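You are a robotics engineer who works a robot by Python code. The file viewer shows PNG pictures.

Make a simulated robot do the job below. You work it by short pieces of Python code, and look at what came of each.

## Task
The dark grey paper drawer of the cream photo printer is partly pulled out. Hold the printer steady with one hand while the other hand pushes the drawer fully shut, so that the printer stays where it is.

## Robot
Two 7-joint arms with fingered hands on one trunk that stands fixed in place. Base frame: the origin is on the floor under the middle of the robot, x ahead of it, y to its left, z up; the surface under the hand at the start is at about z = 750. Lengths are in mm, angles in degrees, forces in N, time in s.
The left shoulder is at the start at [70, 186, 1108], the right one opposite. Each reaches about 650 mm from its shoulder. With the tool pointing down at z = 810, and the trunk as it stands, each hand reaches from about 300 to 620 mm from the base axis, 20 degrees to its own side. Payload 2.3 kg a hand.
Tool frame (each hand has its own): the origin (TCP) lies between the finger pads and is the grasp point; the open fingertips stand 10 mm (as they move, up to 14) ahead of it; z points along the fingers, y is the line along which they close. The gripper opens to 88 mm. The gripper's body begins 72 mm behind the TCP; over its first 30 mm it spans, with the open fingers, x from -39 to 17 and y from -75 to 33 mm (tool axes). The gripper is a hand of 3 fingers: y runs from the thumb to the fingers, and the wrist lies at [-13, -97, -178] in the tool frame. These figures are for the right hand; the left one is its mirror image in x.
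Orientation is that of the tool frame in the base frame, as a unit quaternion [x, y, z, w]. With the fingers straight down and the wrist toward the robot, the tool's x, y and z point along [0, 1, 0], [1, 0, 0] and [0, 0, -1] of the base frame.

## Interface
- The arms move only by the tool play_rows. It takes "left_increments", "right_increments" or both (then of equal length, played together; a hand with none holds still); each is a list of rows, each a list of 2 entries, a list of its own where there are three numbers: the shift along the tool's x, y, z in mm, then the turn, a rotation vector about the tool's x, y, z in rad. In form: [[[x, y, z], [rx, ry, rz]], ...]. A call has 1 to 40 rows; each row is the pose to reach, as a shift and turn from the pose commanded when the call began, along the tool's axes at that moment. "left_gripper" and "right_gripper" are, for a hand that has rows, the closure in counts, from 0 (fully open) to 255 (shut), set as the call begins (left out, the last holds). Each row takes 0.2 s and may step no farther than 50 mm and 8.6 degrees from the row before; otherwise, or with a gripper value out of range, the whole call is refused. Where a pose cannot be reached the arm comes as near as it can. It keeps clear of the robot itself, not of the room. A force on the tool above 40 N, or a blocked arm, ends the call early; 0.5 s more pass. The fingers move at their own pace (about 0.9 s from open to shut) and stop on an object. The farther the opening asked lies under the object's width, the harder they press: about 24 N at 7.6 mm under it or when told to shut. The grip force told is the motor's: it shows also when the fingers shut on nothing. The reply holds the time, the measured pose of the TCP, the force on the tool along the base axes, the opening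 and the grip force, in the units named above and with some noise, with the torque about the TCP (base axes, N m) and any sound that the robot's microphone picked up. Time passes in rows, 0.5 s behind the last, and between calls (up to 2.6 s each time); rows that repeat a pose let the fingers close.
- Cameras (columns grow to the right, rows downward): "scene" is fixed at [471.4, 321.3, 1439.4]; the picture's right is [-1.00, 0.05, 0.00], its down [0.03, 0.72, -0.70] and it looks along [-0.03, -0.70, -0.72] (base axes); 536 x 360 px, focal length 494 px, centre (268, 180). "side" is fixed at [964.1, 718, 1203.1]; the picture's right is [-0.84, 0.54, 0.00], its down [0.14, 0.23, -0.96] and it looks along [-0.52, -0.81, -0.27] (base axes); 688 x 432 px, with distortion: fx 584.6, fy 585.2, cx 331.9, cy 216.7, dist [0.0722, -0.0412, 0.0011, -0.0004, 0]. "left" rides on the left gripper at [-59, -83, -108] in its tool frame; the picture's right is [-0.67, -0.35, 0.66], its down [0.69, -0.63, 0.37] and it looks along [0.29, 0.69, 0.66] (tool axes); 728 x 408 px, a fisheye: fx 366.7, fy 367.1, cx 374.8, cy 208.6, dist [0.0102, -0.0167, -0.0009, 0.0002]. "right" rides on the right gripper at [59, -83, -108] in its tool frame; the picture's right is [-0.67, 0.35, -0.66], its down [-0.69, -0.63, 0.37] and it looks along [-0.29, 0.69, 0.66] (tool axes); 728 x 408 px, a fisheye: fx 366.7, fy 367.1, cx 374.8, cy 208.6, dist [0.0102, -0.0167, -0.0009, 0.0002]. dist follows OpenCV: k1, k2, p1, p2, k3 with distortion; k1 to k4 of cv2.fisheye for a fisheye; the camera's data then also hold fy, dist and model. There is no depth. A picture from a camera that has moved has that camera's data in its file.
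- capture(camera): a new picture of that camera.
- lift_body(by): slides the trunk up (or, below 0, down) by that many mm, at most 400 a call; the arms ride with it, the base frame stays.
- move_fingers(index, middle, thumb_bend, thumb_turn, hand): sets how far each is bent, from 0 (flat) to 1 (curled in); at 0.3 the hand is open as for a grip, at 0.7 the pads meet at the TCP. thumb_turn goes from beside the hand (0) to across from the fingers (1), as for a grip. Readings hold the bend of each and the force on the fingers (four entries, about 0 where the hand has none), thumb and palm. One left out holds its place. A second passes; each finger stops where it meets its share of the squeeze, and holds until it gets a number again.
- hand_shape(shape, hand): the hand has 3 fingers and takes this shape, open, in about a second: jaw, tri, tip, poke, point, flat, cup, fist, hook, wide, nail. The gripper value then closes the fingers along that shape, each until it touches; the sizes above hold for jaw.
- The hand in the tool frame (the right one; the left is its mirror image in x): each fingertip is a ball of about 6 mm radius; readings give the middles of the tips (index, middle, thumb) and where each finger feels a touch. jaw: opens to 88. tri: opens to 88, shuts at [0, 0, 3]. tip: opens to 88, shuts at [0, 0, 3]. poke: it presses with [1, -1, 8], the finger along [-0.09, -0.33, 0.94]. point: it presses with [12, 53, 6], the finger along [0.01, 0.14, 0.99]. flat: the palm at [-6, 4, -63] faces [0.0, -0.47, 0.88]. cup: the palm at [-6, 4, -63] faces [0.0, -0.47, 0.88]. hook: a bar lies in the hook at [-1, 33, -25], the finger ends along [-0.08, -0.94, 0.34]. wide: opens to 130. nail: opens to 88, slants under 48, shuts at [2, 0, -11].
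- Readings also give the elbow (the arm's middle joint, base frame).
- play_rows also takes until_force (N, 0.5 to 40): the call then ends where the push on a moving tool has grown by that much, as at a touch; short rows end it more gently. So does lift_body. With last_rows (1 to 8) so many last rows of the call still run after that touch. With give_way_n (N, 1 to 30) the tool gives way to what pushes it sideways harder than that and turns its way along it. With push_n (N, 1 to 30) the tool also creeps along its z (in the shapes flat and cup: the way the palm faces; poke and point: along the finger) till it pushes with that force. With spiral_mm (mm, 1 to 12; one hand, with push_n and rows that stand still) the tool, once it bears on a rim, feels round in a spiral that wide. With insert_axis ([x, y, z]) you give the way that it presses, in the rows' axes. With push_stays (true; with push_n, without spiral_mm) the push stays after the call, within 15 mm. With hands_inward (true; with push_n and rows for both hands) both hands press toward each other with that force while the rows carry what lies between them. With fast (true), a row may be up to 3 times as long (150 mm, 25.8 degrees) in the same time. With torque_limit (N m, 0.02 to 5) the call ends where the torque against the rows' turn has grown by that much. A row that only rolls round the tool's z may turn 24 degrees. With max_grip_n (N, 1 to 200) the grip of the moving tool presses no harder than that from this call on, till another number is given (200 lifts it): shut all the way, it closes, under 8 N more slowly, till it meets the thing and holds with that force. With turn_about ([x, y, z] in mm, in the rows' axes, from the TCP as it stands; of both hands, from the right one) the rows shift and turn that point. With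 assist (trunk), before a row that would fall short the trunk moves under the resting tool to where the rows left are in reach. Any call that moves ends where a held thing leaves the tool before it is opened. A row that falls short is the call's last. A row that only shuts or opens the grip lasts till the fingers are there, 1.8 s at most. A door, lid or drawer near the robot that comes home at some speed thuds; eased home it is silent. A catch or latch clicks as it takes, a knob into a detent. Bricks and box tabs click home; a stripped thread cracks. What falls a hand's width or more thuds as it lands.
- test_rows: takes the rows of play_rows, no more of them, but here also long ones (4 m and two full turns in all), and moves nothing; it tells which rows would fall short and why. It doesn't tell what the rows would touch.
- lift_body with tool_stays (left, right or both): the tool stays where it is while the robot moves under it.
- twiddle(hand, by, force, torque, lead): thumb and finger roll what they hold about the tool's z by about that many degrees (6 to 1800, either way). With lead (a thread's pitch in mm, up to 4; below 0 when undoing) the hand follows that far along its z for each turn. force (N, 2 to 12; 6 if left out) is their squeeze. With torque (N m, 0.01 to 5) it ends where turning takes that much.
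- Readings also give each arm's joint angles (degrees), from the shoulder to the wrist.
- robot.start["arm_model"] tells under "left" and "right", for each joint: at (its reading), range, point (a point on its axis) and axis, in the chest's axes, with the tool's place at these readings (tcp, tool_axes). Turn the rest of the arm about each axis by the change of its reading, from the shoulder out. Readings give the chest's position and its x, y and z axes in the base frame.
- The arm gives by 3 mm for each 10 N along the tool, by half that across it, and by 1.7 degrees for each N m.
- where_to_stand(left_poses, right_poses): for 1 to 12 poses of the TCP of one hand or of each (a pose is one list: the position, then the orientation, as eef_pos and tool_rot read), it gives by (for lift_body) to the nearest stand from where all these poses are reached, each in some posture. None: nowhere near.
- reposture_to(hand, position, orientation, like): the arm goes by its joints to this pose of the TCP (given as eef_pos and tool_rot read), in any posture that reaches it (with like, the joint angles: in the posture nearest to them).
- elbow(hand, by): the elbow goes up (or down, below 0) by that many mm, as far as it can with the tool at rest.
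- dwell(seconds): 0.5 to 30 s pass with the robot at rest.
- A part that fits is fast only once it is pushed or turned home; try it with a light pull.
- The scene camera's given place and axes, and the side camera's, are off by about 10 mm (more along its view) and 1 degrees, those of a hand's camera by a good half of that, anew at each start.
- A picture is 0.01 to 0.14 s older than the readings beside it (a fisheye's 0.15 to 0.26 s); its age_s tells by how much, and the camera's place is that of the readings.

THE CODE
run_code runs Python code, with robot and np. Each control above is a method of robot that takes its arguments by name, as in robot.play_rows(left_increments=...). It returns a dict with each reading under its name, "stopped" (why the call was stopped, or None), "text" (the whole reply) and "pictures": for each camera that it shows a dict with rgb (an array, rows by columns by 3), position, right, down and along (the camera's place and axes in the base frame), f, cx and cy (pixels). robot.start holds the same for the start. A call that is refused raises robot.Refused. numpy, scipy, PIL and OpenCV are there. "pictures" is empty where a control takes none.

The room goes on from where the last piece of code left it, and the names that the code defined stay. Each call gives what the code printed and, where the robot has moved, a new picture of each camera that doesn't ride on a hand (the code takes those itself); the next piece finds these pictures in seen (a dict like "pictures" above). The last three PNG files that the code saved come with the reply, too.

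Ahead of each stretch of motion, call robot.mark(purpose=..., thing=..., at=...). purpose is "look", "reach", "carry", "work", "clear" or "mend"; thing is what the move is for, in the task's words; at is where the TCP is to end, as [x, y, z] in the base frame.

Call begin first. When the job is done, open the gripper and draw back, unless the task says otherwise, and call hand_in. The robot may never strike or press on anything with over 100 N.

Request:
begin()

```text
The code runs in /workdir/runs/start0.
time: 0.0
left_eef_pos: [428.8, 34.8, 935.6]
left_tool_rot: [0.706, 0.708, 0.001, -0.001]
left_force: [0.0, -0.2, -0.4]
left_moment: [-0.02, -0.01, -0.02]
left_grip_width: 87.5
left_grasp_force: 0.0
left_shape: jaw
left_bend: [0.3, 0.3, 0.3, 0.97]
left_finger forces: [0.1, 0.0, 0.0, 0.1, 0.0, 0.0]
left_fingertips: [[-4.6, 48.6, 2.3], [8.6, 49.8, 3.4], [-0.2, -49.9, 1.7]]
left_joint angles: [134.2, 3.9, 40.5, 109.4, 78.3, 41.7, -72.4]
left_elbow: [245.7, 185.5, 1255.7]
right_eef_pos: [341.6, -282.9, 957.2]
right_tool_rot: [0.706, 0.708, 0.0, -0.001]
right_force: [0.1, -0.2, 0.4]
right_moment: [0.01, -0.04, -0.03]
right_grip_width: 87.6
right_grasp_force: 0.1
right_shape: jaw
right_bend: [0.3, 0.3, 0.3, 0.97]
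right_finger forces: [0.0, 0.0, 0.0, 0.0, 0.0, 0.0]
right_fingertips: [[5.4, 49.1, 2.6], [-9.8, 50.3, 3.0], [-0.2, -50.2, 1.0]]
right_joint angles: [169.8, 17.9, -27.4, 137.4, -53.4, 11.2, 21.5]
right_elbow: [126.1, -265.5, 1316.4]
trunk travel left (down, up): [-666.0, 174.0]
chest position: [3.8, -1.9, 1109.0]
chest axes: [[1.0, 0.0002, -0.004], [-0.0002, 1.0, 0.0016], [0.004, -0.0016, 1.0]]
at 0 s; pictures: scene, side
```

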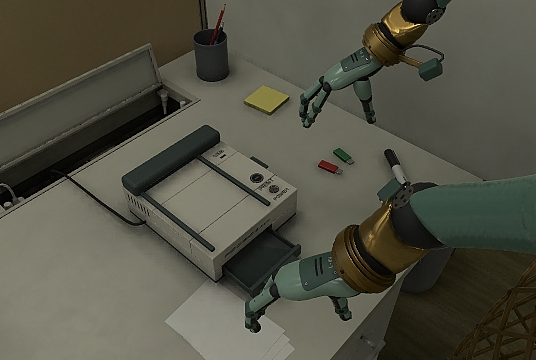

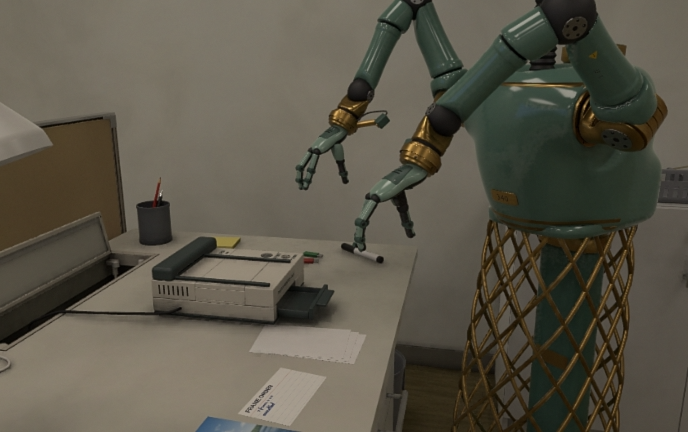

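```python
from PIL import Image
import cv2
print(robot.start.keys())
P = robot.start['pictures']
for k,v in P.items():
    print(k, {a:b for a,b in v.items() if a!='rgb'})
def up(rgb, box, s, name, gain=1.0):
    x0,y0,x1,y1 = box
    im = Image.fromarray(np.clip(rgb[y0:y1,x0:x1].astype(float)*gain,0,255).astype(np.uint8)).resize(((x1-x0)*s,(y1-y0)*s), Image.BICUBIC)
    im.save(name)
up(P['scene']['rgb'],(100,100,340,320),5,'a.png',1.6)
up(P['side']['rgb'],(130,210,370,360),5,'b.png',1.6)
L=robot.capture(camera='left'); R=robot.capture(camera='right')
print(L.keys())
print(robot.start['arm_model'])
```

```text
dict_keys(['stopped', 'text', 'time', 'left_eef_pos', 'left_tool_rot', 'left_force', 'left_moment', 'left_grip_width', 'left_grasp_force', 'left_shape', 'left_bend', 'left_finger forces', 'left_fingertips', 'left_joint angles', 'left_elbow', 'right_eef_pos', 'right_tool_rot', 'right_force', 'right_moment', 'right_grip_width', 'right_grasp_force', 'right_shape', 'right_bend', 'right_finger forces', 'right_fingertips', 'right_joint angles', 'right_elbow', 'trunk travel left (down, up)', 'chest position', 'chest axes', 'pictures', 'arm_model'])
scene {'position': array([ 471.4,  321.3, 1439.4]), 'right': array([-0.9988,  0.0483,  0.    ]), 'down': array([ 0.0347,  0.7173, -0.6959]), 'along': array([-0.0336, -0.6951, -0.7181]), 'f': 494.5, 'cx': 268.0, 'cy': 180.0, 'age_s': 0.03}
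right {'position': array([ 258.9, -223.6, 1066.2]), 'right': array([ 0.35  , -0.6704,  0.6543]), 'down': array([-0.6279, -0.6862, -0.3673]), 'along': array([ 0.6952, -0.2823, -0.6611]), 'f': 366.7, 'cx': 374.8, 'cy': 208.6, 'fy': 367.1, 'dist': array([ 0.0102, -0.0167, -0.0009,  0.0002]), 'model': 'fisheye', 'age_s': 0.221}
left {'position': array([ 345.9,  -23.2, 1044.4]), 'right': array([-0.3477, -0.67  , -0.6558]), 'down': array([-0.6306,  0.6848, -0.3652]), 'along': array([ 0.6939,  0.2866, -0.6606]), 'f': 366.7, 'cx': 374.8, 'cy': 208.6, 'fy': 367.1, 'dist': array([ 0.0102, -0.0167, -0.0009,  0.0002]), 'model': 'fisheye', 'age_s': 0.209}
side {'position': array([ 964.1,  718. , 1203.1]), 'right': array([-0.8433,  0.5375,  0.    ]), 'down': array([ 0.145 ,  0.2275, -0.9629]), 'along': array([-0.5176, -0.812 , -0.2698]), 'f': 584.6, 'cx': 331.9, 'cy': 216.7, 'fy': 585.2, 'dist': array([ 0.0722, -0.0412,  0.0011, -0.0004,  0.    ]), 'model': 'radial', 'age_s': 0.042}
dict_keys(['stopped', 'text', 'taken', 'pictures'])
{'left': {'at': [134.16, 3.91, 40.47, 109.39, 78.33, 41.7, -72.38], 'range': [[-66.0, 170.0], [-23.0, 147.0], [-147.0, 147.0], [2.0, 144.0], [-164.0, 164.0], [-115.0, 115.0], [-172.0, 172.0]], 'point': [[65.5, 134.0, -0.2], [65.5, 187.7, -0.3], [114.5, 192.4, 47.6], [241.6, 188.6, 147.6], [281.4, 142.3, 110.5], [323.7, 51.1, 7.9], [357.2, 51.1, -35.7]], 'axis': [[0.0, -1.0, 0.0016], [-0.6995, 0.0011, 0.7146], [-0.713, -0.0693, -0.6978], [0.417, 0.7582, -0.5013], [-0.295, 0.6346, 0.7143], [0.7576, -0.3001, 0.5796], [-0.6076, 0.0001, 0.7943]], 'slides': [False, False, False, False, False, False, False], 'tcp': [421.9, 38.4, -169.2], 'tool_axes': [[-0.0022, 1.0, -0.0017], [1.0, 0.0022, 0.0072], [0.0072, -0.0017, -1.0]]}, 'right': {'at': [169.76, 17.87, -27.43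, 137.44, -53.37, 11.19, 21.54], 'range': [[-66.0, 170.0], [-23.0, 147.0], [-147.0, 147.0], [2.0, 144.0], [-164.0, 164.0], [-115.0, 115.0], [-172.0, 172.0]], 'point': [[65.5, -130.5, 0.2], [65.5, -184.2, 0.3], [76.9, -205.1, 64.6], [122.9, -264.1, 208.1], [170.5, -281.2, 157.7], [235.5, -291.6, 30.0], [268.9, -291.6, -13.7]], 'axis': [[0.0, -1.0, 0.0016], [0.9848, -0.0003, -0.1738], [0.1654, -0.3053, 0.9378], [0.501, 0.845, 0.1867], [0.4527, -0.072, -0.8888], [0.293, -0.9294, 0.2246], [0.6075, -0.0004, -0.7943]], 'slides': [False, False, False, False, False, False, False], 'tcp': [333.7, -279.0, -147.1], 'tool_axes': [[-0.0014, 1.0, -0.0016], [1.0, 0.0015, 0.0072], [0.0072, -0.0016, -1.0]]}}
at 0 s; pictures: a.png, b.png
```

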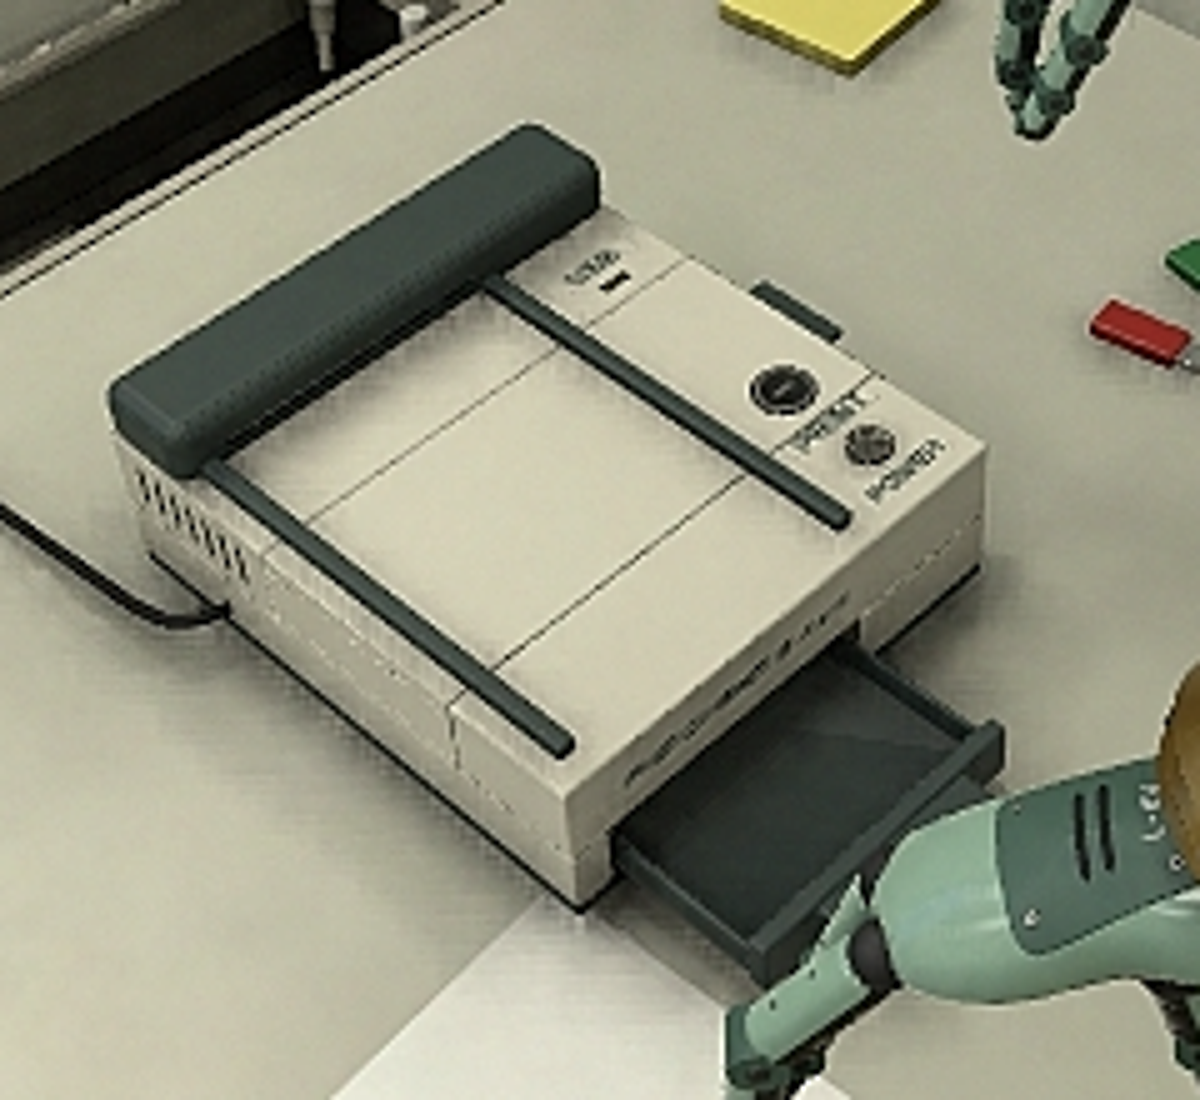

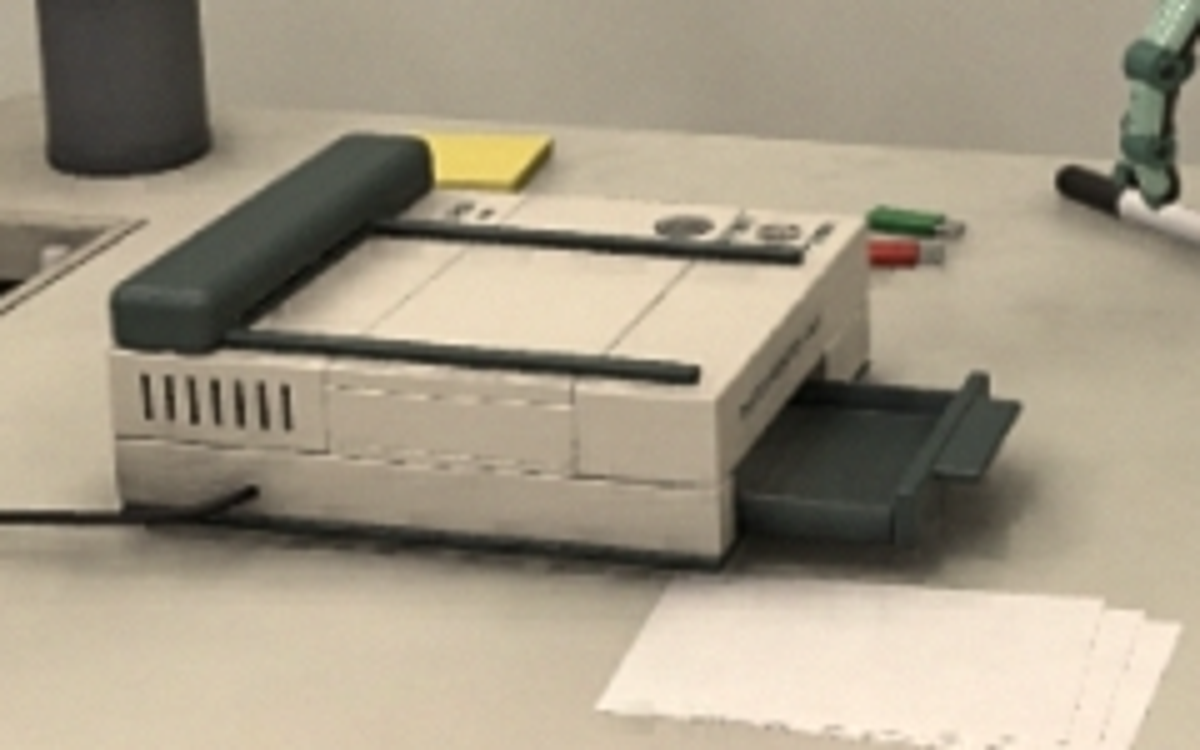

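```python
Lp=L['pictures']['left']; Rp=R['pictures']['right']
up(Lp['rgb'],(0,0,728,408),2,'a.png',1.4)
up(Rp['rgb'],(0,0,728,408),2,'b.png',1.4)
```

```text
at 0 s; pictures: a.png, b.png
```

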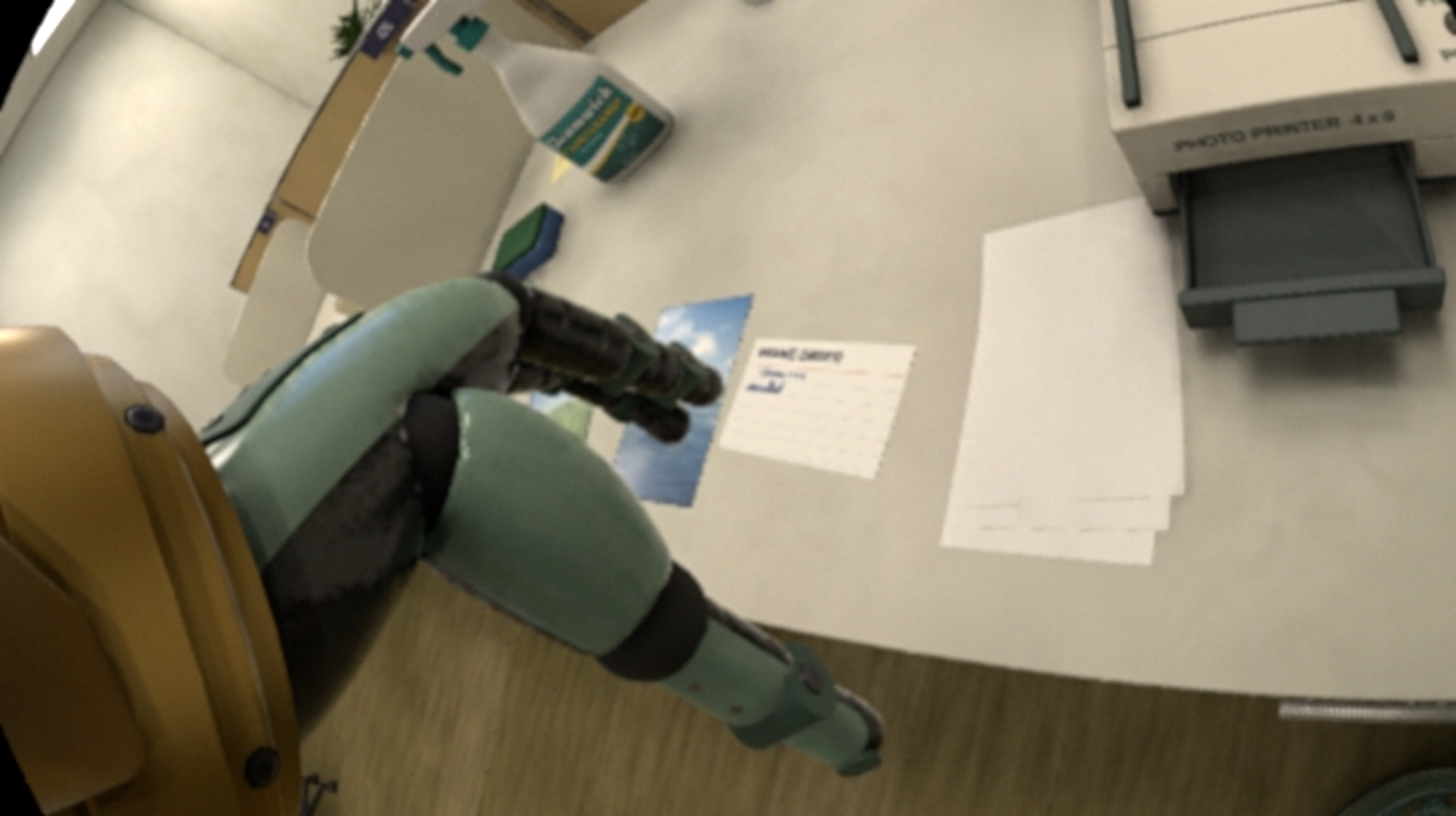

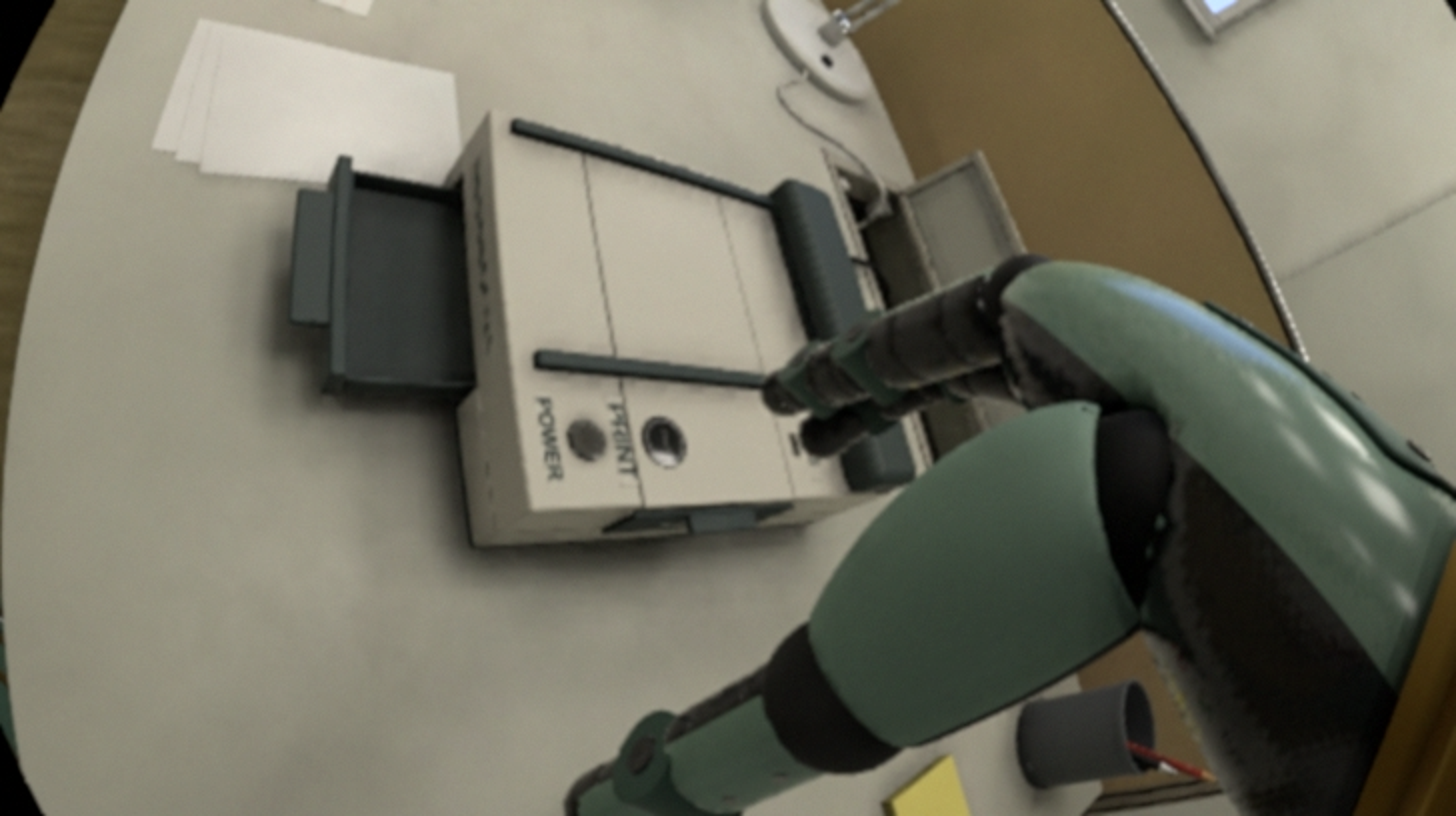

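```python
from scipy.spatial.transform import Rotation as Rot
from scipy.optimize import least_squares
np.set_printoptions(precision=1, suppress=True)
def proj(c, X, d=np.zeros(6)):
    X=np.atleast_2d(X).astype(float)
    Rm=np.array([c['right'],c['down'],c['along']],float)
    Rm=Rot.from_rotvec(d[3:]).as_matrix()@Rm
    p=(X-(np.array(c['position'])+d[:3]))@Rm.T
    x=p[:,0]/p[:,2]; y=p[:,1]/p[:,2]
    fx=c['f']; fy=c.get('fy',fx)
    m=c.get('model')
    if m=='fisheye':
        r=np.hypot(p[:,0],p[:,1]); th=np.arctan2(r,p[:,2]); k=c['dist']
        td=th*(1+k[0]*th**2+k[1]*th**4+k[2]*th**6+k[3]*th**8)
        x=p[:,0]/r*td; y=p[:,1]/r*td
    elif m=='radial':
        k1,k2,p1,p2,k3=c['dist']; r2=x*x+y*y; f=1+k1*r2+k2*r2**2+k3*r2**3
        x,y=x*f+2*p1*x*y+p2*(r2+2*x*x), y*f+p1*(r2+2*y*y)+2*p2*x*y
    return np.stack([fx*x+c['cx'],fy*y+c['cy']],1)
cams={'scene':P['scene'],'side':P['side'],'left':Lp,'right':Rp}
off={'scene':(100,100,5),'side':(130,210,5),'left':(0,0,2),'right':(0,0,2)}
def px(k,p):
    x0,y0,s=off[k]; return np.array([x0+(p[0])/s,y0+(p[1])/s])
obs={
'topFL':dict(scene=(567,797),side=(718,402),left=(1113,133),right=(492,112)),
'topFR':dict(scene=(987,447),side=(866,215),right=(530,511)),
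'botFL':dict(scene=(580,908),side=(722,562),left=(1157,211)),
'botFR':dict(scene=(980,570),right=(474,546)),
'railL':dict(scene=(567,745),side=(695,372),left=(1132,100),right=(515,125)),
'railR':dict(scene=(843,517),side=(800,255),left=(1411,56),right=(538,358)),
'print':dict(scene=(784,389),side=(684,226),right=(664,441)),
'power':dict(scene=(870,445),side=(779,232),right=(587,439)),
'plateL':dict(scene=(758,948),side=(903,497),left=(1183,297),right=(345,158)),
'plateR':dict(scene=(997,725),side=(980,374),left=(1440,272),right=(337,375)),
'lipL':dict(side=(980,477),left=(1237,341),right=(297,190)),
'lipR':dict(side=(1022,402),left=(1398,330),right=(291,320)),
'topBL':dict(scene=(113,432),side=(111,348)),
'botBL':dict(scene=(152,553),side=(121,505)),
'usb':dict(scene=(615,282),side=(486,214),right=(796,444)),
'paper1':dict(side=(597,709),left=(985,235),right=(454,73)),
'paper2':dict(side=(1103,599),left=(1184,493),right=(201,171)),
'paper3':dict(side=(1181,622),left=(1151,564),right=(152,148)),
'seamL1':dict(scene=(497,668),side=(608,356),right=(584,155)),
'seamR1':dict(scene=(745,477),side=(692,262),right=(618,355)),
}
names=list(obs); cn=list(cams)
sig={'scene':(10,np.radians(1)),'side':(10,np.radians(1)),'left':(5,np.radians(.55)),'right':(5,np.radians(.55))}
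def res(v):
    D=v[:24].reshape(4,6); X=v[24:].reshape(-1,3); r=[]
    for i,k in enumerate(cn):
        r+=list(D[i,:3]/sig[k][0]*1.5)+list(D[i,3:]/sig[k][1]*1.5)
    for j,n in enumerate(names):
        for k,p in obs[n].items():
            r+=list((proj(cams[k],X[j],D[cn.index(k)])[0]-px(k,p))/0.7)
    return np.array(r)
v0=np.concatenate([np.zeros(24),np.tile([520,-100,790.],len(names))])
s=least_squares(res,v0,loss='soft_l1',x_scale='jac')
D=s.x[:24].reshape(4,6); X=dict(zip(names,s.x[24:].reshape(-1,3)))
for i,k in enumerate(cn): print(k,D[i,:3],np.degrees(D[i,3:]))
for n in names:
    print(n,X[n],[ (k,(proj(cams[k],X[n],D[cn.index(k)])[0]-px(k,p))) for k,p in obs[n].items()])
```

```text
scene [ 0.6 -5.  -4.3] [-0.7  0.4 -0.1]
side [-0.1  4.1  3.8] [-0.5 -0.1  0.1]
left [-11.4   0.9   5. ] [-0.1  0.1 -0.2]
right [ 8.1 -0.8 -4.6] [0.3 0.  0.1]
topFL [ 539.6 -129.4  818.9] [('scene', array([-0.4,  0.4])), ('side', array([-0.3,  0.1])), ('left', array([ 0.6, -0.6])), ('right', array([-1. , -0.3]))]
topFR [ 398.9 -269.1  820.3] [('scene', array([ 0.3, -0.2])), ('side', array([0.4, 0.7])), ('right', array([ 0.2, -0.1]))]
botFL [ 539.1 -131.6  757.9] [('scene', array([ 0.6, -0.6])), ('side', array([-0.7,  0.1])), ('left', array([-0.3,  0.3]))]
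botFR [ 400.6 -269.5  756.1] [('scene', array([-0.5, -0.4])), ('right', array([-0.3,  0.1]))]
railL [ 539.3 -144.7  824.7] [('scene', array([-0.2,  0.3])), ('side', array([0.4, 0.1])), ('left', array([ 0.2, -0.1])), ('right', array([ 0.2, -0.1]))]
railR [ 449.7 -233.2  825. ] [('scene', array([0.5, 0.6])), ('side', array([ 0.2, -0.1])), ('left', array([-0.4, -0.2])), ('right', array([0. , 0.3]))]
print [ 468.2 -297.9  821.6] [('scene', array([0.1, 0.5])), ('side', array([ 0. , -0.1])), ('right', array([0.2, 0. ]))]
power [ 439.9 -269.8  822.1] [('scene', array([-0.1,  0. ])), ('side', array([-0. , -0.2])), ('right', array([-0.1,  0. ]))]
plateL [483.  -97.3 783. ] [('scene', array([-0.1, -0.1])), ('side', array([ 0.5, -0.5])), ('left', array([-0.4,  0.4])), ('right', array([0.5, 0.5]))]
plateR [ 402.8 -177.1  783.8] [('scene', array([-0. ,  0.1])), ('side', array([-0.3,  0.1])), ('left', array([0.9, 0.7])), ('right', array([ 0.9, -0.6]))]
lipL [451.7 -97.8 782.5] [('side', array([ 0. , -0.3])), ('left', array([0.1, 0.7])), ('right', array([ 1.2, -0.1]))]
lipR [ 404.1 -145.5  782.9] [('side', array([-0.4,  0.4])), ('left', array([ 0.2, -0.2])), ('right', array([-0.4, -0.1]))]
topBL [ 700.9 -290.1  820.9] [('scene', array([0.2, 0.2])), ('side', array([-0.2, -0.2]))]
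botBL [ 700.8 -289.9  759.1] [('scene', array([-0.3, -0.3])), ('side', array([0.4, 0.3]))]
usb [ 528.8 -358.4  820.9] [('scene', array([0. , 0.1])), ('side', array([-0.2, -0.2])), ('right', array([-0.1,  0. ]))]
paper1 [615.1 -67.5 752.3] [('side', array([ 0.2, -0.1])), ('left', array([-0.4,  0. ])), ('right', array([0.2, 0.4]))]
paper2 [435.  -43.7 752.8] [('side', array([ 0.2, -0. ])), ('left', array([-0.2, -0.4])), ('right', array([-0.4,  0.2]))]
paper3 [422.2 -14.8 752.4] [('side', array([0.3, 0.2])), ('left', array([ 0.1, -0.3])), ('right', array([-0.2, -0.1]))]
seamL1 [ 561.2 -177.2  824.4] [('scene', array([ 0.6, -0.3])), ('side', array([-1.6,  0.2])), ('right', array([-0.2, -0.2]))]
seamR1 [ 484.4 -257.9  821.7] [('scene', array([-0.9, -0.2])), ('side', array([ 0.1, -0.3])), ('right', array([-0.3,  0.1]))]
at 0 s; pictures: none, as the robot has not moved
```

```python
u=np.array([1,-1,0])/2**.5; v=np.array([1,1,0])/2**.5; ez=np.array([0,0,1.])
def uvz(a,b,z): return a*u+b*v+z*ez
for n in names: print(n, np.array([X[n]@u,X[n]@v,X[n][2]]))
def orient(yaw,tilt):
    a=np.radians(yaw); t=np.radians(tilt); f=np.array([np.cos(a),np.sin(a),0])
    z=np.sin(t)*f-np.cos(t)*ez; y=np.cos(t)*f+np.sin(t)*ez
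    return Rot.from_matrix(np.stack([np.cross(y,z),y,z],1))
def pose(r,h): return np.array(r[h+'_eef_pos'],float), Rot.from_quat(r[h+'_tool_rot'])
def rows_of(p0,R0,poses):
    return [[list(map(float,R0.inv().apply(p-p0))), list(map(float,(R0.inv()*Rr).as_rotvec()))] for p,Rr in poses]
def curve(pts,R0,R1,n,rot_end=0.9):
    pts=np.array(pts,float); from math import comb
    m=len(pts)-1; T=np.linspace(0,1,400)
    B=sum(comb(m,i)*((1-T)**(m-i)*T**i)[:,None]*pts[i] for i in range(m+1))
    S=np.r_[0,np.cumsum(np.linalg.norm(np.diff(B,axis=0),axis=1))]; S/=S[-1]
    dr=(R0.inv()*R1).as_rotvec(); out=[]
    for k in range(1,n+1):
        t=k/n; s=t*t*(3-2*t)
        p=np.array([np.interp(s,S,B[:,j]) for j in range(3)])
        tr=min(1,t/rot_end); sr=tr*tr*(3-2*tr)
        out.append((p,R0*Rot.from_rotvec(dr*sr)))
    return out
pr,Rr=pose(robot.start,'right'); pl,Rl=pose(robot.start,'left')
hold=uvz(570,216,837); Rh=orient(-25,0)
rp=curve([pr,[470,-263,950],hold+60*ez,hold],Rr,Rh,11)
rrows=rows_of(pr,Rr,rp)
print(hold, robot.test_rows(right_increments=rrows+rows_of(pr,Rr,[(hold-15*ez,Rh)]))['text'])
Rpush=orient(-45,28); pre=uvz(355,214.6,774)
lp=curve([pl,[405,-30,900],pre-25*u+40*ez,pre],Rl,Rpush,12)
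lrows=rows_of(pl,Rl,lp)
print(pre, robot.test_rows(left_increments=lrows+rows_of(pl,Rl,[(pre+d*u,Rpush) for d in (25,50,75,100)]))['text'])
```

```text
topFL [473.1 290.1 818.9]
topFR [472.4  91.8 820.3]
botFL [474.3 288.2 757.9]
botFR [473.8  92.7 756.1]
railL [483.6 279.1 824.7]
railR [482.8 153.1 825. ]
print [541.7 120.4 821.6]
power [501.8 120.3 822.1]
plateL [410.3 272.7 783. ]
plateR [410.1 159.6 783.8]
lipL [388.6 250.2 782.5]
lipR [388.7 182.9 782.9]
topBL [700.7 290.5 820.9]
botBL [700.5 290.6 759.1]
usb [627.3 120.5 820.9]
paper1 [482.7 387.2 752.3]
paper2 [338.5 276.7 752.8]
paper3 [309.  288.1 752.4]
seamL1 [522.1 271.5 824.4]
seamR1 [524.9 160.1 821.7]
[ 555.8 -250.3  837. ] every row is in reach
right fingertips at the last pose, as now bent (base frame): [[601.0, -265.0, 821.0], [596.0, -278.0, 820.0], [509.0, -228.0, 822.0]]
[402.8 -99.3 774. ] every row is in reach
left fingertips at the last pose, as now bent (base frame): [[500.0, -204.0, 796.0], [511.0, -195.0, 796.0], [442.0, -138.0, 751.0]]
at 0 s; pictures: scene, side
```

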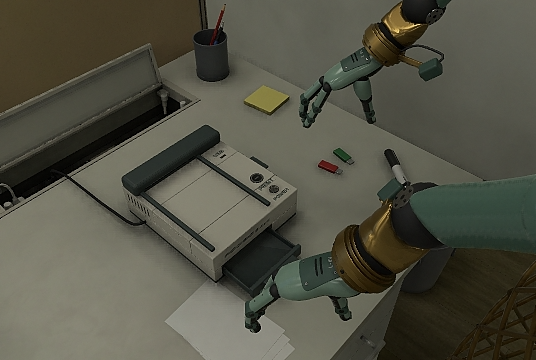

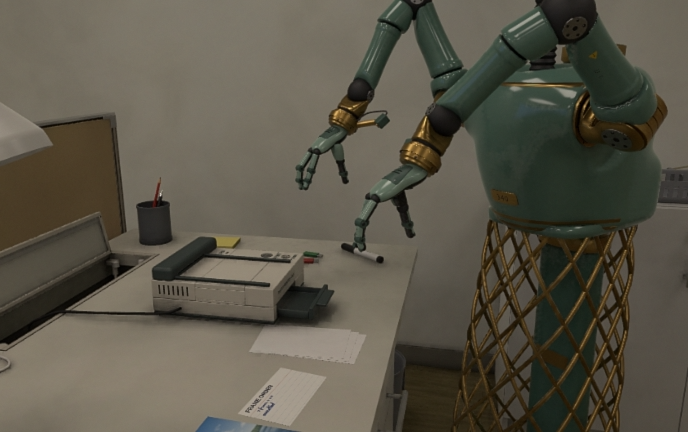

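```python
robot.mark(purpose='reach', thing='cream photo printer', at=[float(round(a,1)) for a in hold])
r=robot.play_rows(right_increments=rrows)
print(r['text'])
c=robot.capture(camera='right')['pictures']['right']
up(c['rgb'],(0,0,728,408),2,'a.png',1.4)
up(r['pictures']['side']['rgb'],(130,180,370,360),5,'b.png',1.6)
```

```text
time: 3.3
left_eef_pos: [429.1, 35.1, 935.6]
left_tool_rot: [0.706, 0.708, 0.0, -0.001]
left_force: [0.0, -0.1, -0.8]
left_moment: [-0.02, 0.03, -0.01]
left_grip_width: 87.5
left_grasp_force: 0.1
left_shape: jaw
left_bend: [0.3, 0.3, 0.3, 0.97]
left_finger forces: [0.0, 0.0, 0.0, 0.0, 0.0, 0.1]
left_fingertips: [[-4.6, 48.6, 2.3], [8.6, 49.8, 3.4], [-0.2, -49.9, 1.7]]
left_joint angles: [134.5, 3.8, 40.6, 109.8, 78.4, 41.9, -72.1]
left_elbow: [245.5, 187.2, 1253.1]
right_eef_pos: [555.6, -248.0, 837.5]
right_tool_rot: [0.843, 0.538, 0.002, -0.001]
right_force: [0.1, -0.1, 0.0]
right_moment: [0.02, 0.02, 0.01]
right_grip_width: 87.8
right_grasp_force: 0.0
right_shape: jaw
right_bend: [0.3, 0.3, 0.3, 0.97]
right_finger forces: [0.0, 0.1, 0.0, 0.1, 0.0, 0.1]
right_fingertips: [[5.4, 49.1, 2.6], [-9.8, 50.3, 3.0], [-0.2, -50.2, 1.0]]
right_joint angles: [106.9, -1.5, -11.9, 63.9, -22.0, -9.8, 47.2]
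right_elbow: [293.7, -184.9, 1154.9]
right joints allow a turn about the tool's z of: [40.0, -60.0]
trunk travel left (down, up): [-666.0, 174.0]
chest position: [6.4, -1.3, 1108.3]
chest axes: [[1.0, 0.0, -0.0059], [0.0, 1.0, 0.0008], [0.0059, -0.0008, 1.0]]
Traceback (most recent call last):
  File "code5", line 7, in <module>
    up(r['pictures']['side']['rgb'],(130,180,370,360),5,'b.png',1.6)
       ~~~~~~~~~~~~~^^^^^^^^
KeyError: 'side'
at 3 s; pictures: scene, side, a.png
```

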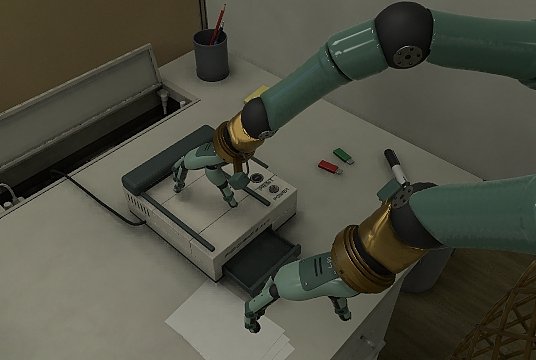

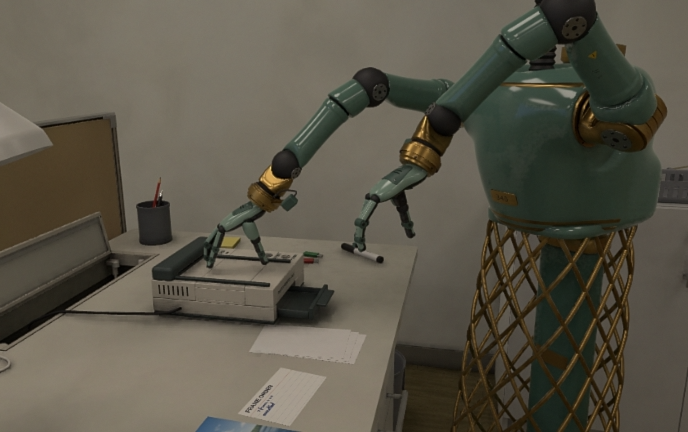

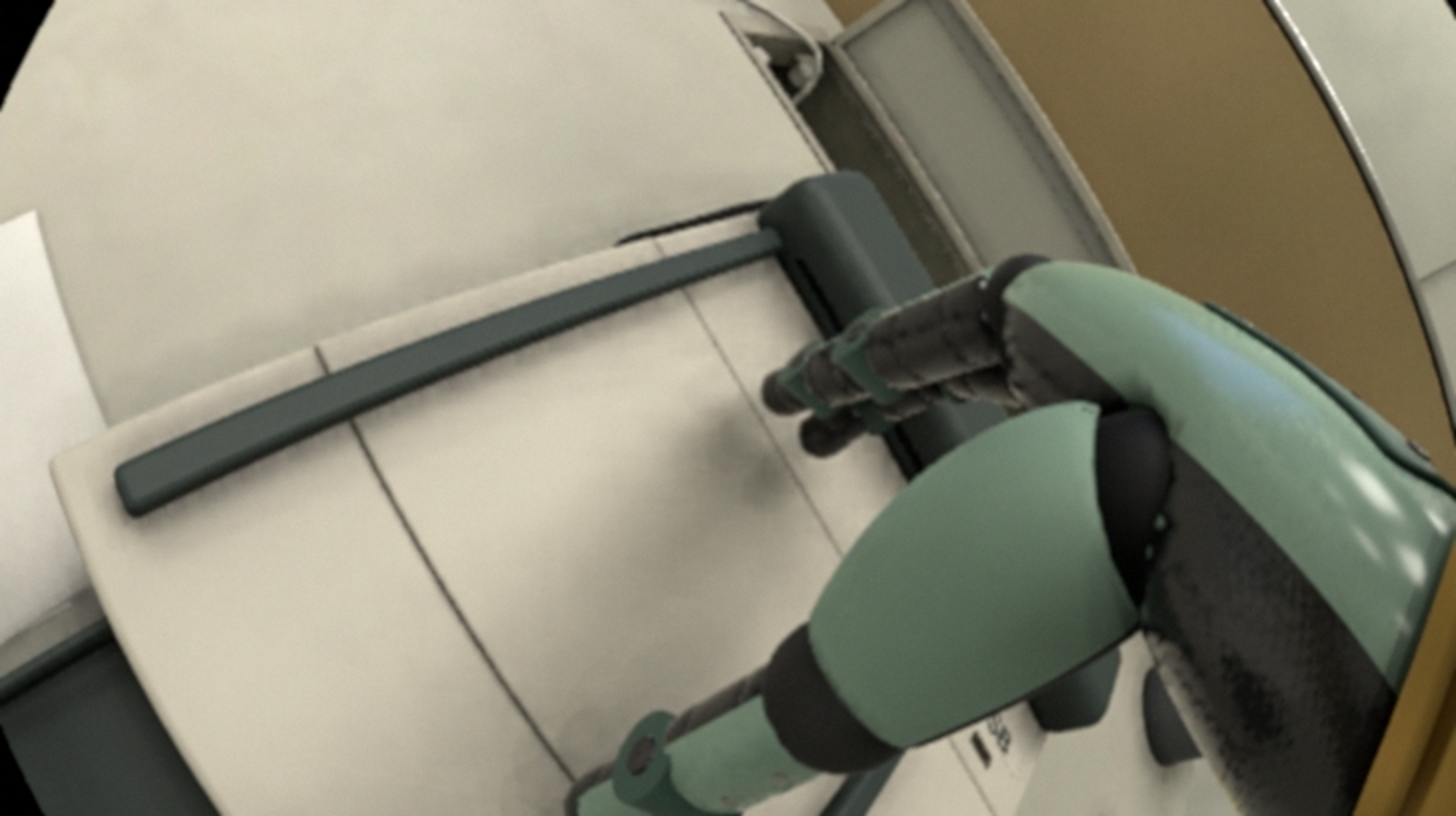

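```python
robot.mark(purpose='work', thing='cream photo printer', at=[555.8,-249.0,827.0])
r=robot.play_rows(right_increments=[[[0,0,0],[0,0,0]]]*8, push_n=18, push_stays=True)
print(r['text'])
c=robot.capture(camera='right')['pictures']['right']; cR_hold=c
up(c['rgb'],(0,0,728,408),2,'a.png',1.4)
sd=robot.capture(camera='side')['pictures']['side']
up(sd['rgb'],(130,180,370,360),5,'b.png',1.6)
```

```text
time: 5.4
left_eef_pos: [426.3, 36.6, 937.4]
left_tool_rot: [0.706, 0.708, 0.001, 0.001]
left_force: [-0.2, 0.5, 0.6]
left_mean force: [0.18, 0.06, 0.02]
left_moment: [-0.01, 0.0, 0.03]
left_grip_width: 87.5
left_grasp_force: 0.0
left_shape: jaw
left_bend: [0.3, 0.3, 0.3, 0.97]
left_finger forces: [0.0, 0.0, 0.0, 0.0, 0.0, 0.0]
left_fingertips: [[-4.6, 48.6, 2.3], [8.6, 49.8, 3.4], [-0.2, -49.9, 1.7]]
left_joint angles: [133.5, 3.7, 40.3, 108.3, 78.9, 41.5, -73.3]
left_elbow: [250.0, 187.1, 1253.3]
right_eef_pos: [555.8, -247.3, 827.4]
right_tool_rot: [0.843, 0.538, 0.009, 0.014]
right_force: [-4.9, -0.3, 19.8]
right_mean force: [-2.35, -0.62, 12.18]
right_still pressing with: 18
right_moment: [-0.4, -0.59, -0.15]
right_grip_width: 86.4
right_grasp_force: 0.0
right_shape: jaw
right_bend: [0.3, 0.3, 0.23, 0.97]
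right_finger forces: [0.1, 16.6, 0.0, 0.0, 2.7, 0.0]
right_fingertips: [[5.4, 49.1, 2.6], [-10.0, 49.2, 2.9], [0.1, -51.1, 1.6]]
right_touch: [-, [-9.1, 52.4, 9.7], [0.0, -51.1, 6.4]]
right_joint angles: [102.3, -2.6, -14.3, 59.7, -21.2, -8.7, 49.1]
right_elbow: [297.6, -180.6, 1131.6]
right joints allow a turn about the tool's z of: [30.0, -50.0]
trunk travel left (down, up): [-666.0, 174.0]
chest position: [-3.6, 2.2, 1108.2]
chest axes: [[1.0, -0.0002, 0.002], [0.0002, 1.0, -0.0017], [-0.002, 0.0017, 1.0]]
at 5 s; pictures: scene, side, a.png, b.png
```

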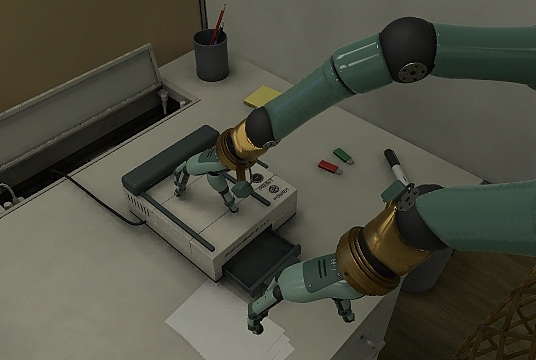

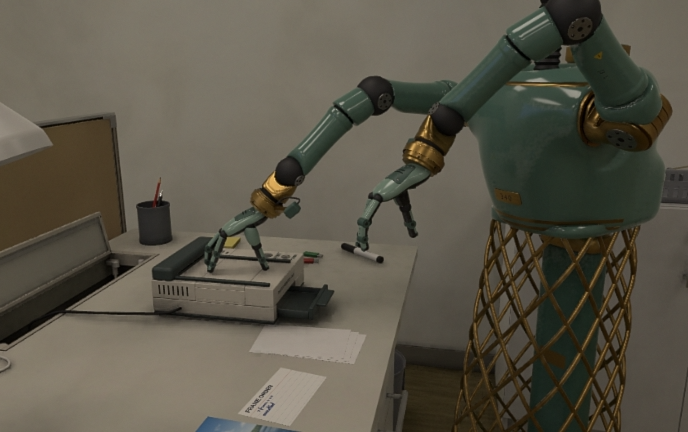

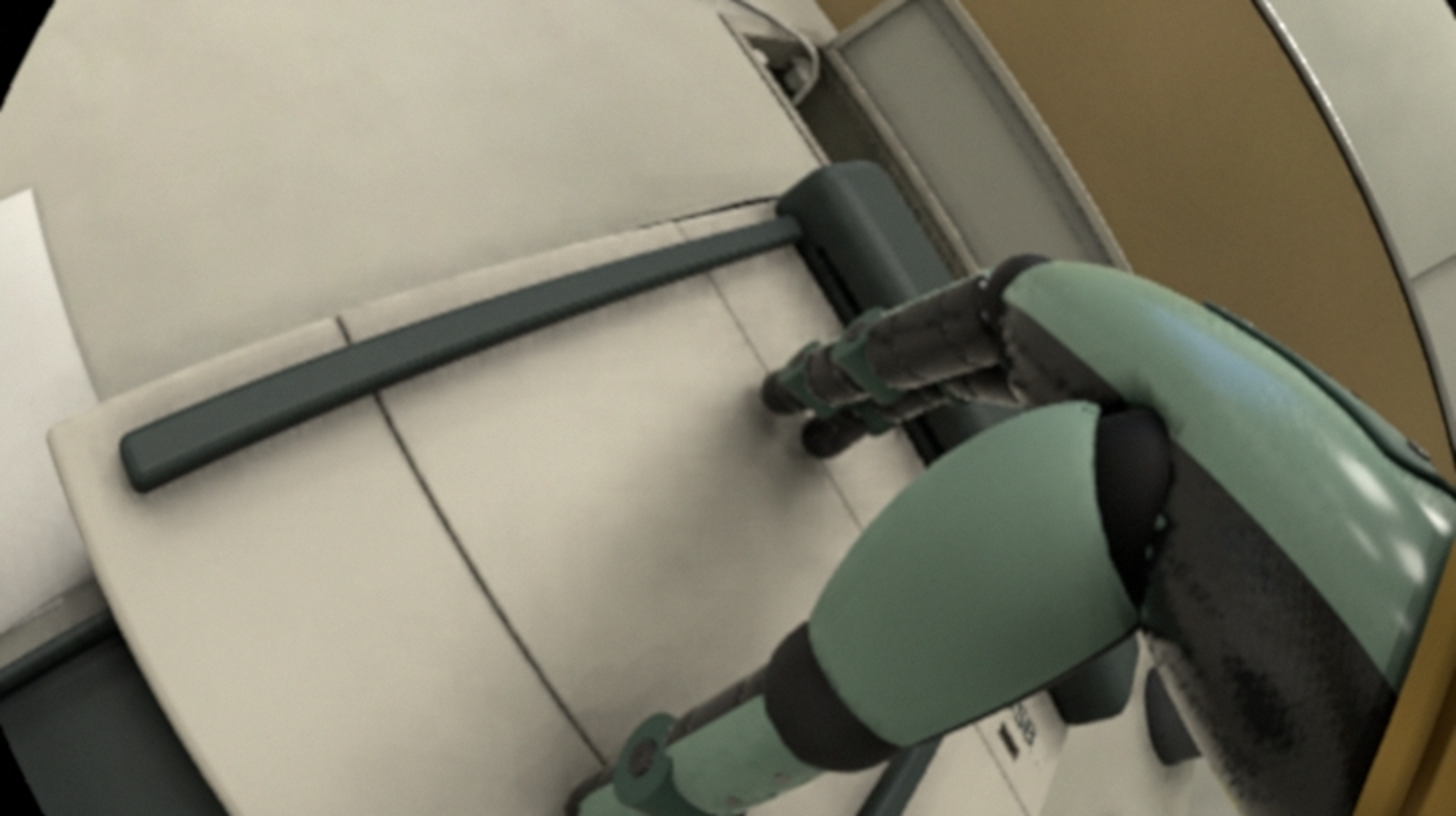

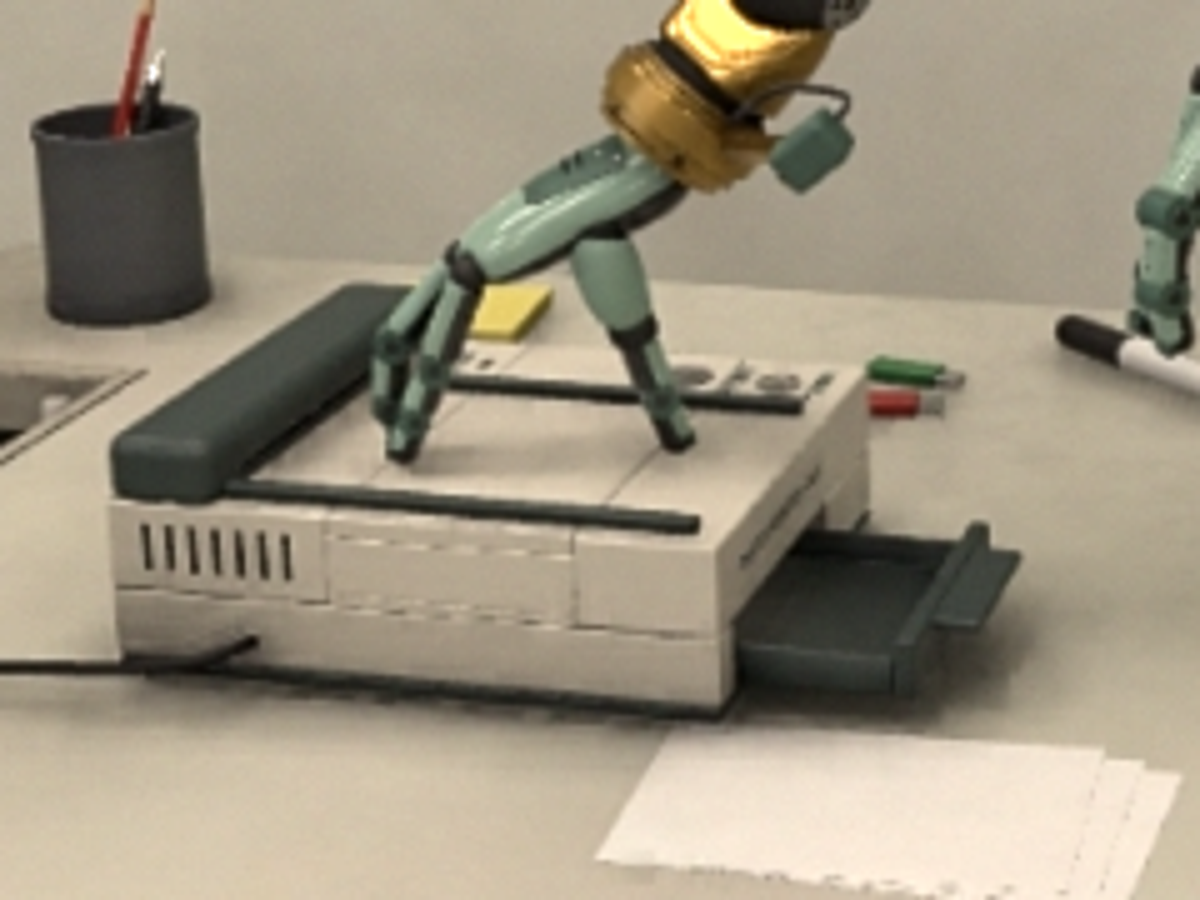

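```python
pl,Rl=pose(r,'left')
Rpush=orient(-45,30); pre=uvz(357,214.6,772.5)
lp=curve([pl,[405,-30,900],pre-25*u+40*ez,pre],Rl,Rpush,12)
lrows=rows_of(pl,Rl,lp)
t=robot.test_rows(left_increments=lrows+rows_of(pl,Rl,[(pre+d*u,Rpush) for d in (25,50,75,95)]))
print(t['text'])
if 'every row is in reach' in t['text']:
    robot.mark(purpose='reach', thing='dark grey paper drawer', at=[float(round(a,1)) for a in pre])
    r=robot.play_rows(left_increments=lrows, left_gripper=255)
    print(r['text'])
    cL=robot.capture(camera='left')['pictures']['left']
    up(cL['rgb'],(0,0,728,408),2,'a.png',1.4)
    sd=robot.capture(camera='side')['pictures']['side']
    up(sd['rgb'],(200,200,440,360),5,'b.png',1.6)
```

```text
every row is in reach
left fingertips at the last pose, as now bent (base frame): [[500.0, -202.0, 794.0], [511.0, -193.0, 793.0], [442.0, -138.0, 745.0]]
time: 9.0
left_eef_pos: [404.9, -99.6, 771.0]
left_tool_rot: [0.893, 0.37, 0.099, 0.237]
left_force: [0.0, 0.3, -0.9]
left_moment: [0.07, 0.02, 0.01]
left_grip_width: 0.1
left_grasp_force: 23.7
left_shape: jaw
left_bend: [0.71, 0.71, 0.7, 1.0]
left_finger forces: [0.1, 0.0, 0.0, 0.0, 0.0, 0.0]
left_fingertips: [[-4.9, -0.3, 3.0], [9.3, 0.5, 3.0], [1.4, -5.9, 2.1]]
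left_joint angles: [81.3, -7.0, 32.5, 84.4, -23.5, 51.8, -35.3]
left_elbow: [289.5, 146.0, 1054.1]
right_eef_pos: [556.0, -247.7, 827.5]
right_tool_rot: [0.844, 0.536, 0.008, 0.013]
right_force: [-4.8, 0.3, 17.7]
right_still pressing with: 18
right_moment: [-0.4, -0.45, -0.13]
right_grip_width: 87.0
right_grasp_force: 0.0
right_shape: jaw
right_bend: [0.3, 0.3, 0.31, 0.97]
right_finger forces: [0.0, 14.6, 0.0, 0.0, 2.4, 0.0]
right_fingertips: [[5.4, 49.1, 2.6], [-9.1, 50.1, 3.0], [-0.8, -49.3, 0.7]]
right_touch: [-, [-8.9, 51.8, 8.7], [-1.0, -49.9, 6.2]]
right_joint angles: [102.5, -2.5, -14.0, 59.7, -21.2, -9.1, 48.9]
right_elbow: [296.9, -181.1, 1137.6]
left joints allow a turn about the tool's z of: [110.0, -100.0]
trunk travel left (down, up): [-666.0, 174.0]
chest position: [-1.1, 2.0, 1108.6]
chest axes: [[1.0, 0.0, 0.0013], [0.0, 1.0, -0.0011], [-0.0013, 0.0011, 1.0]]
at 9 s; pictures: scene, side, a.png, b.png
```

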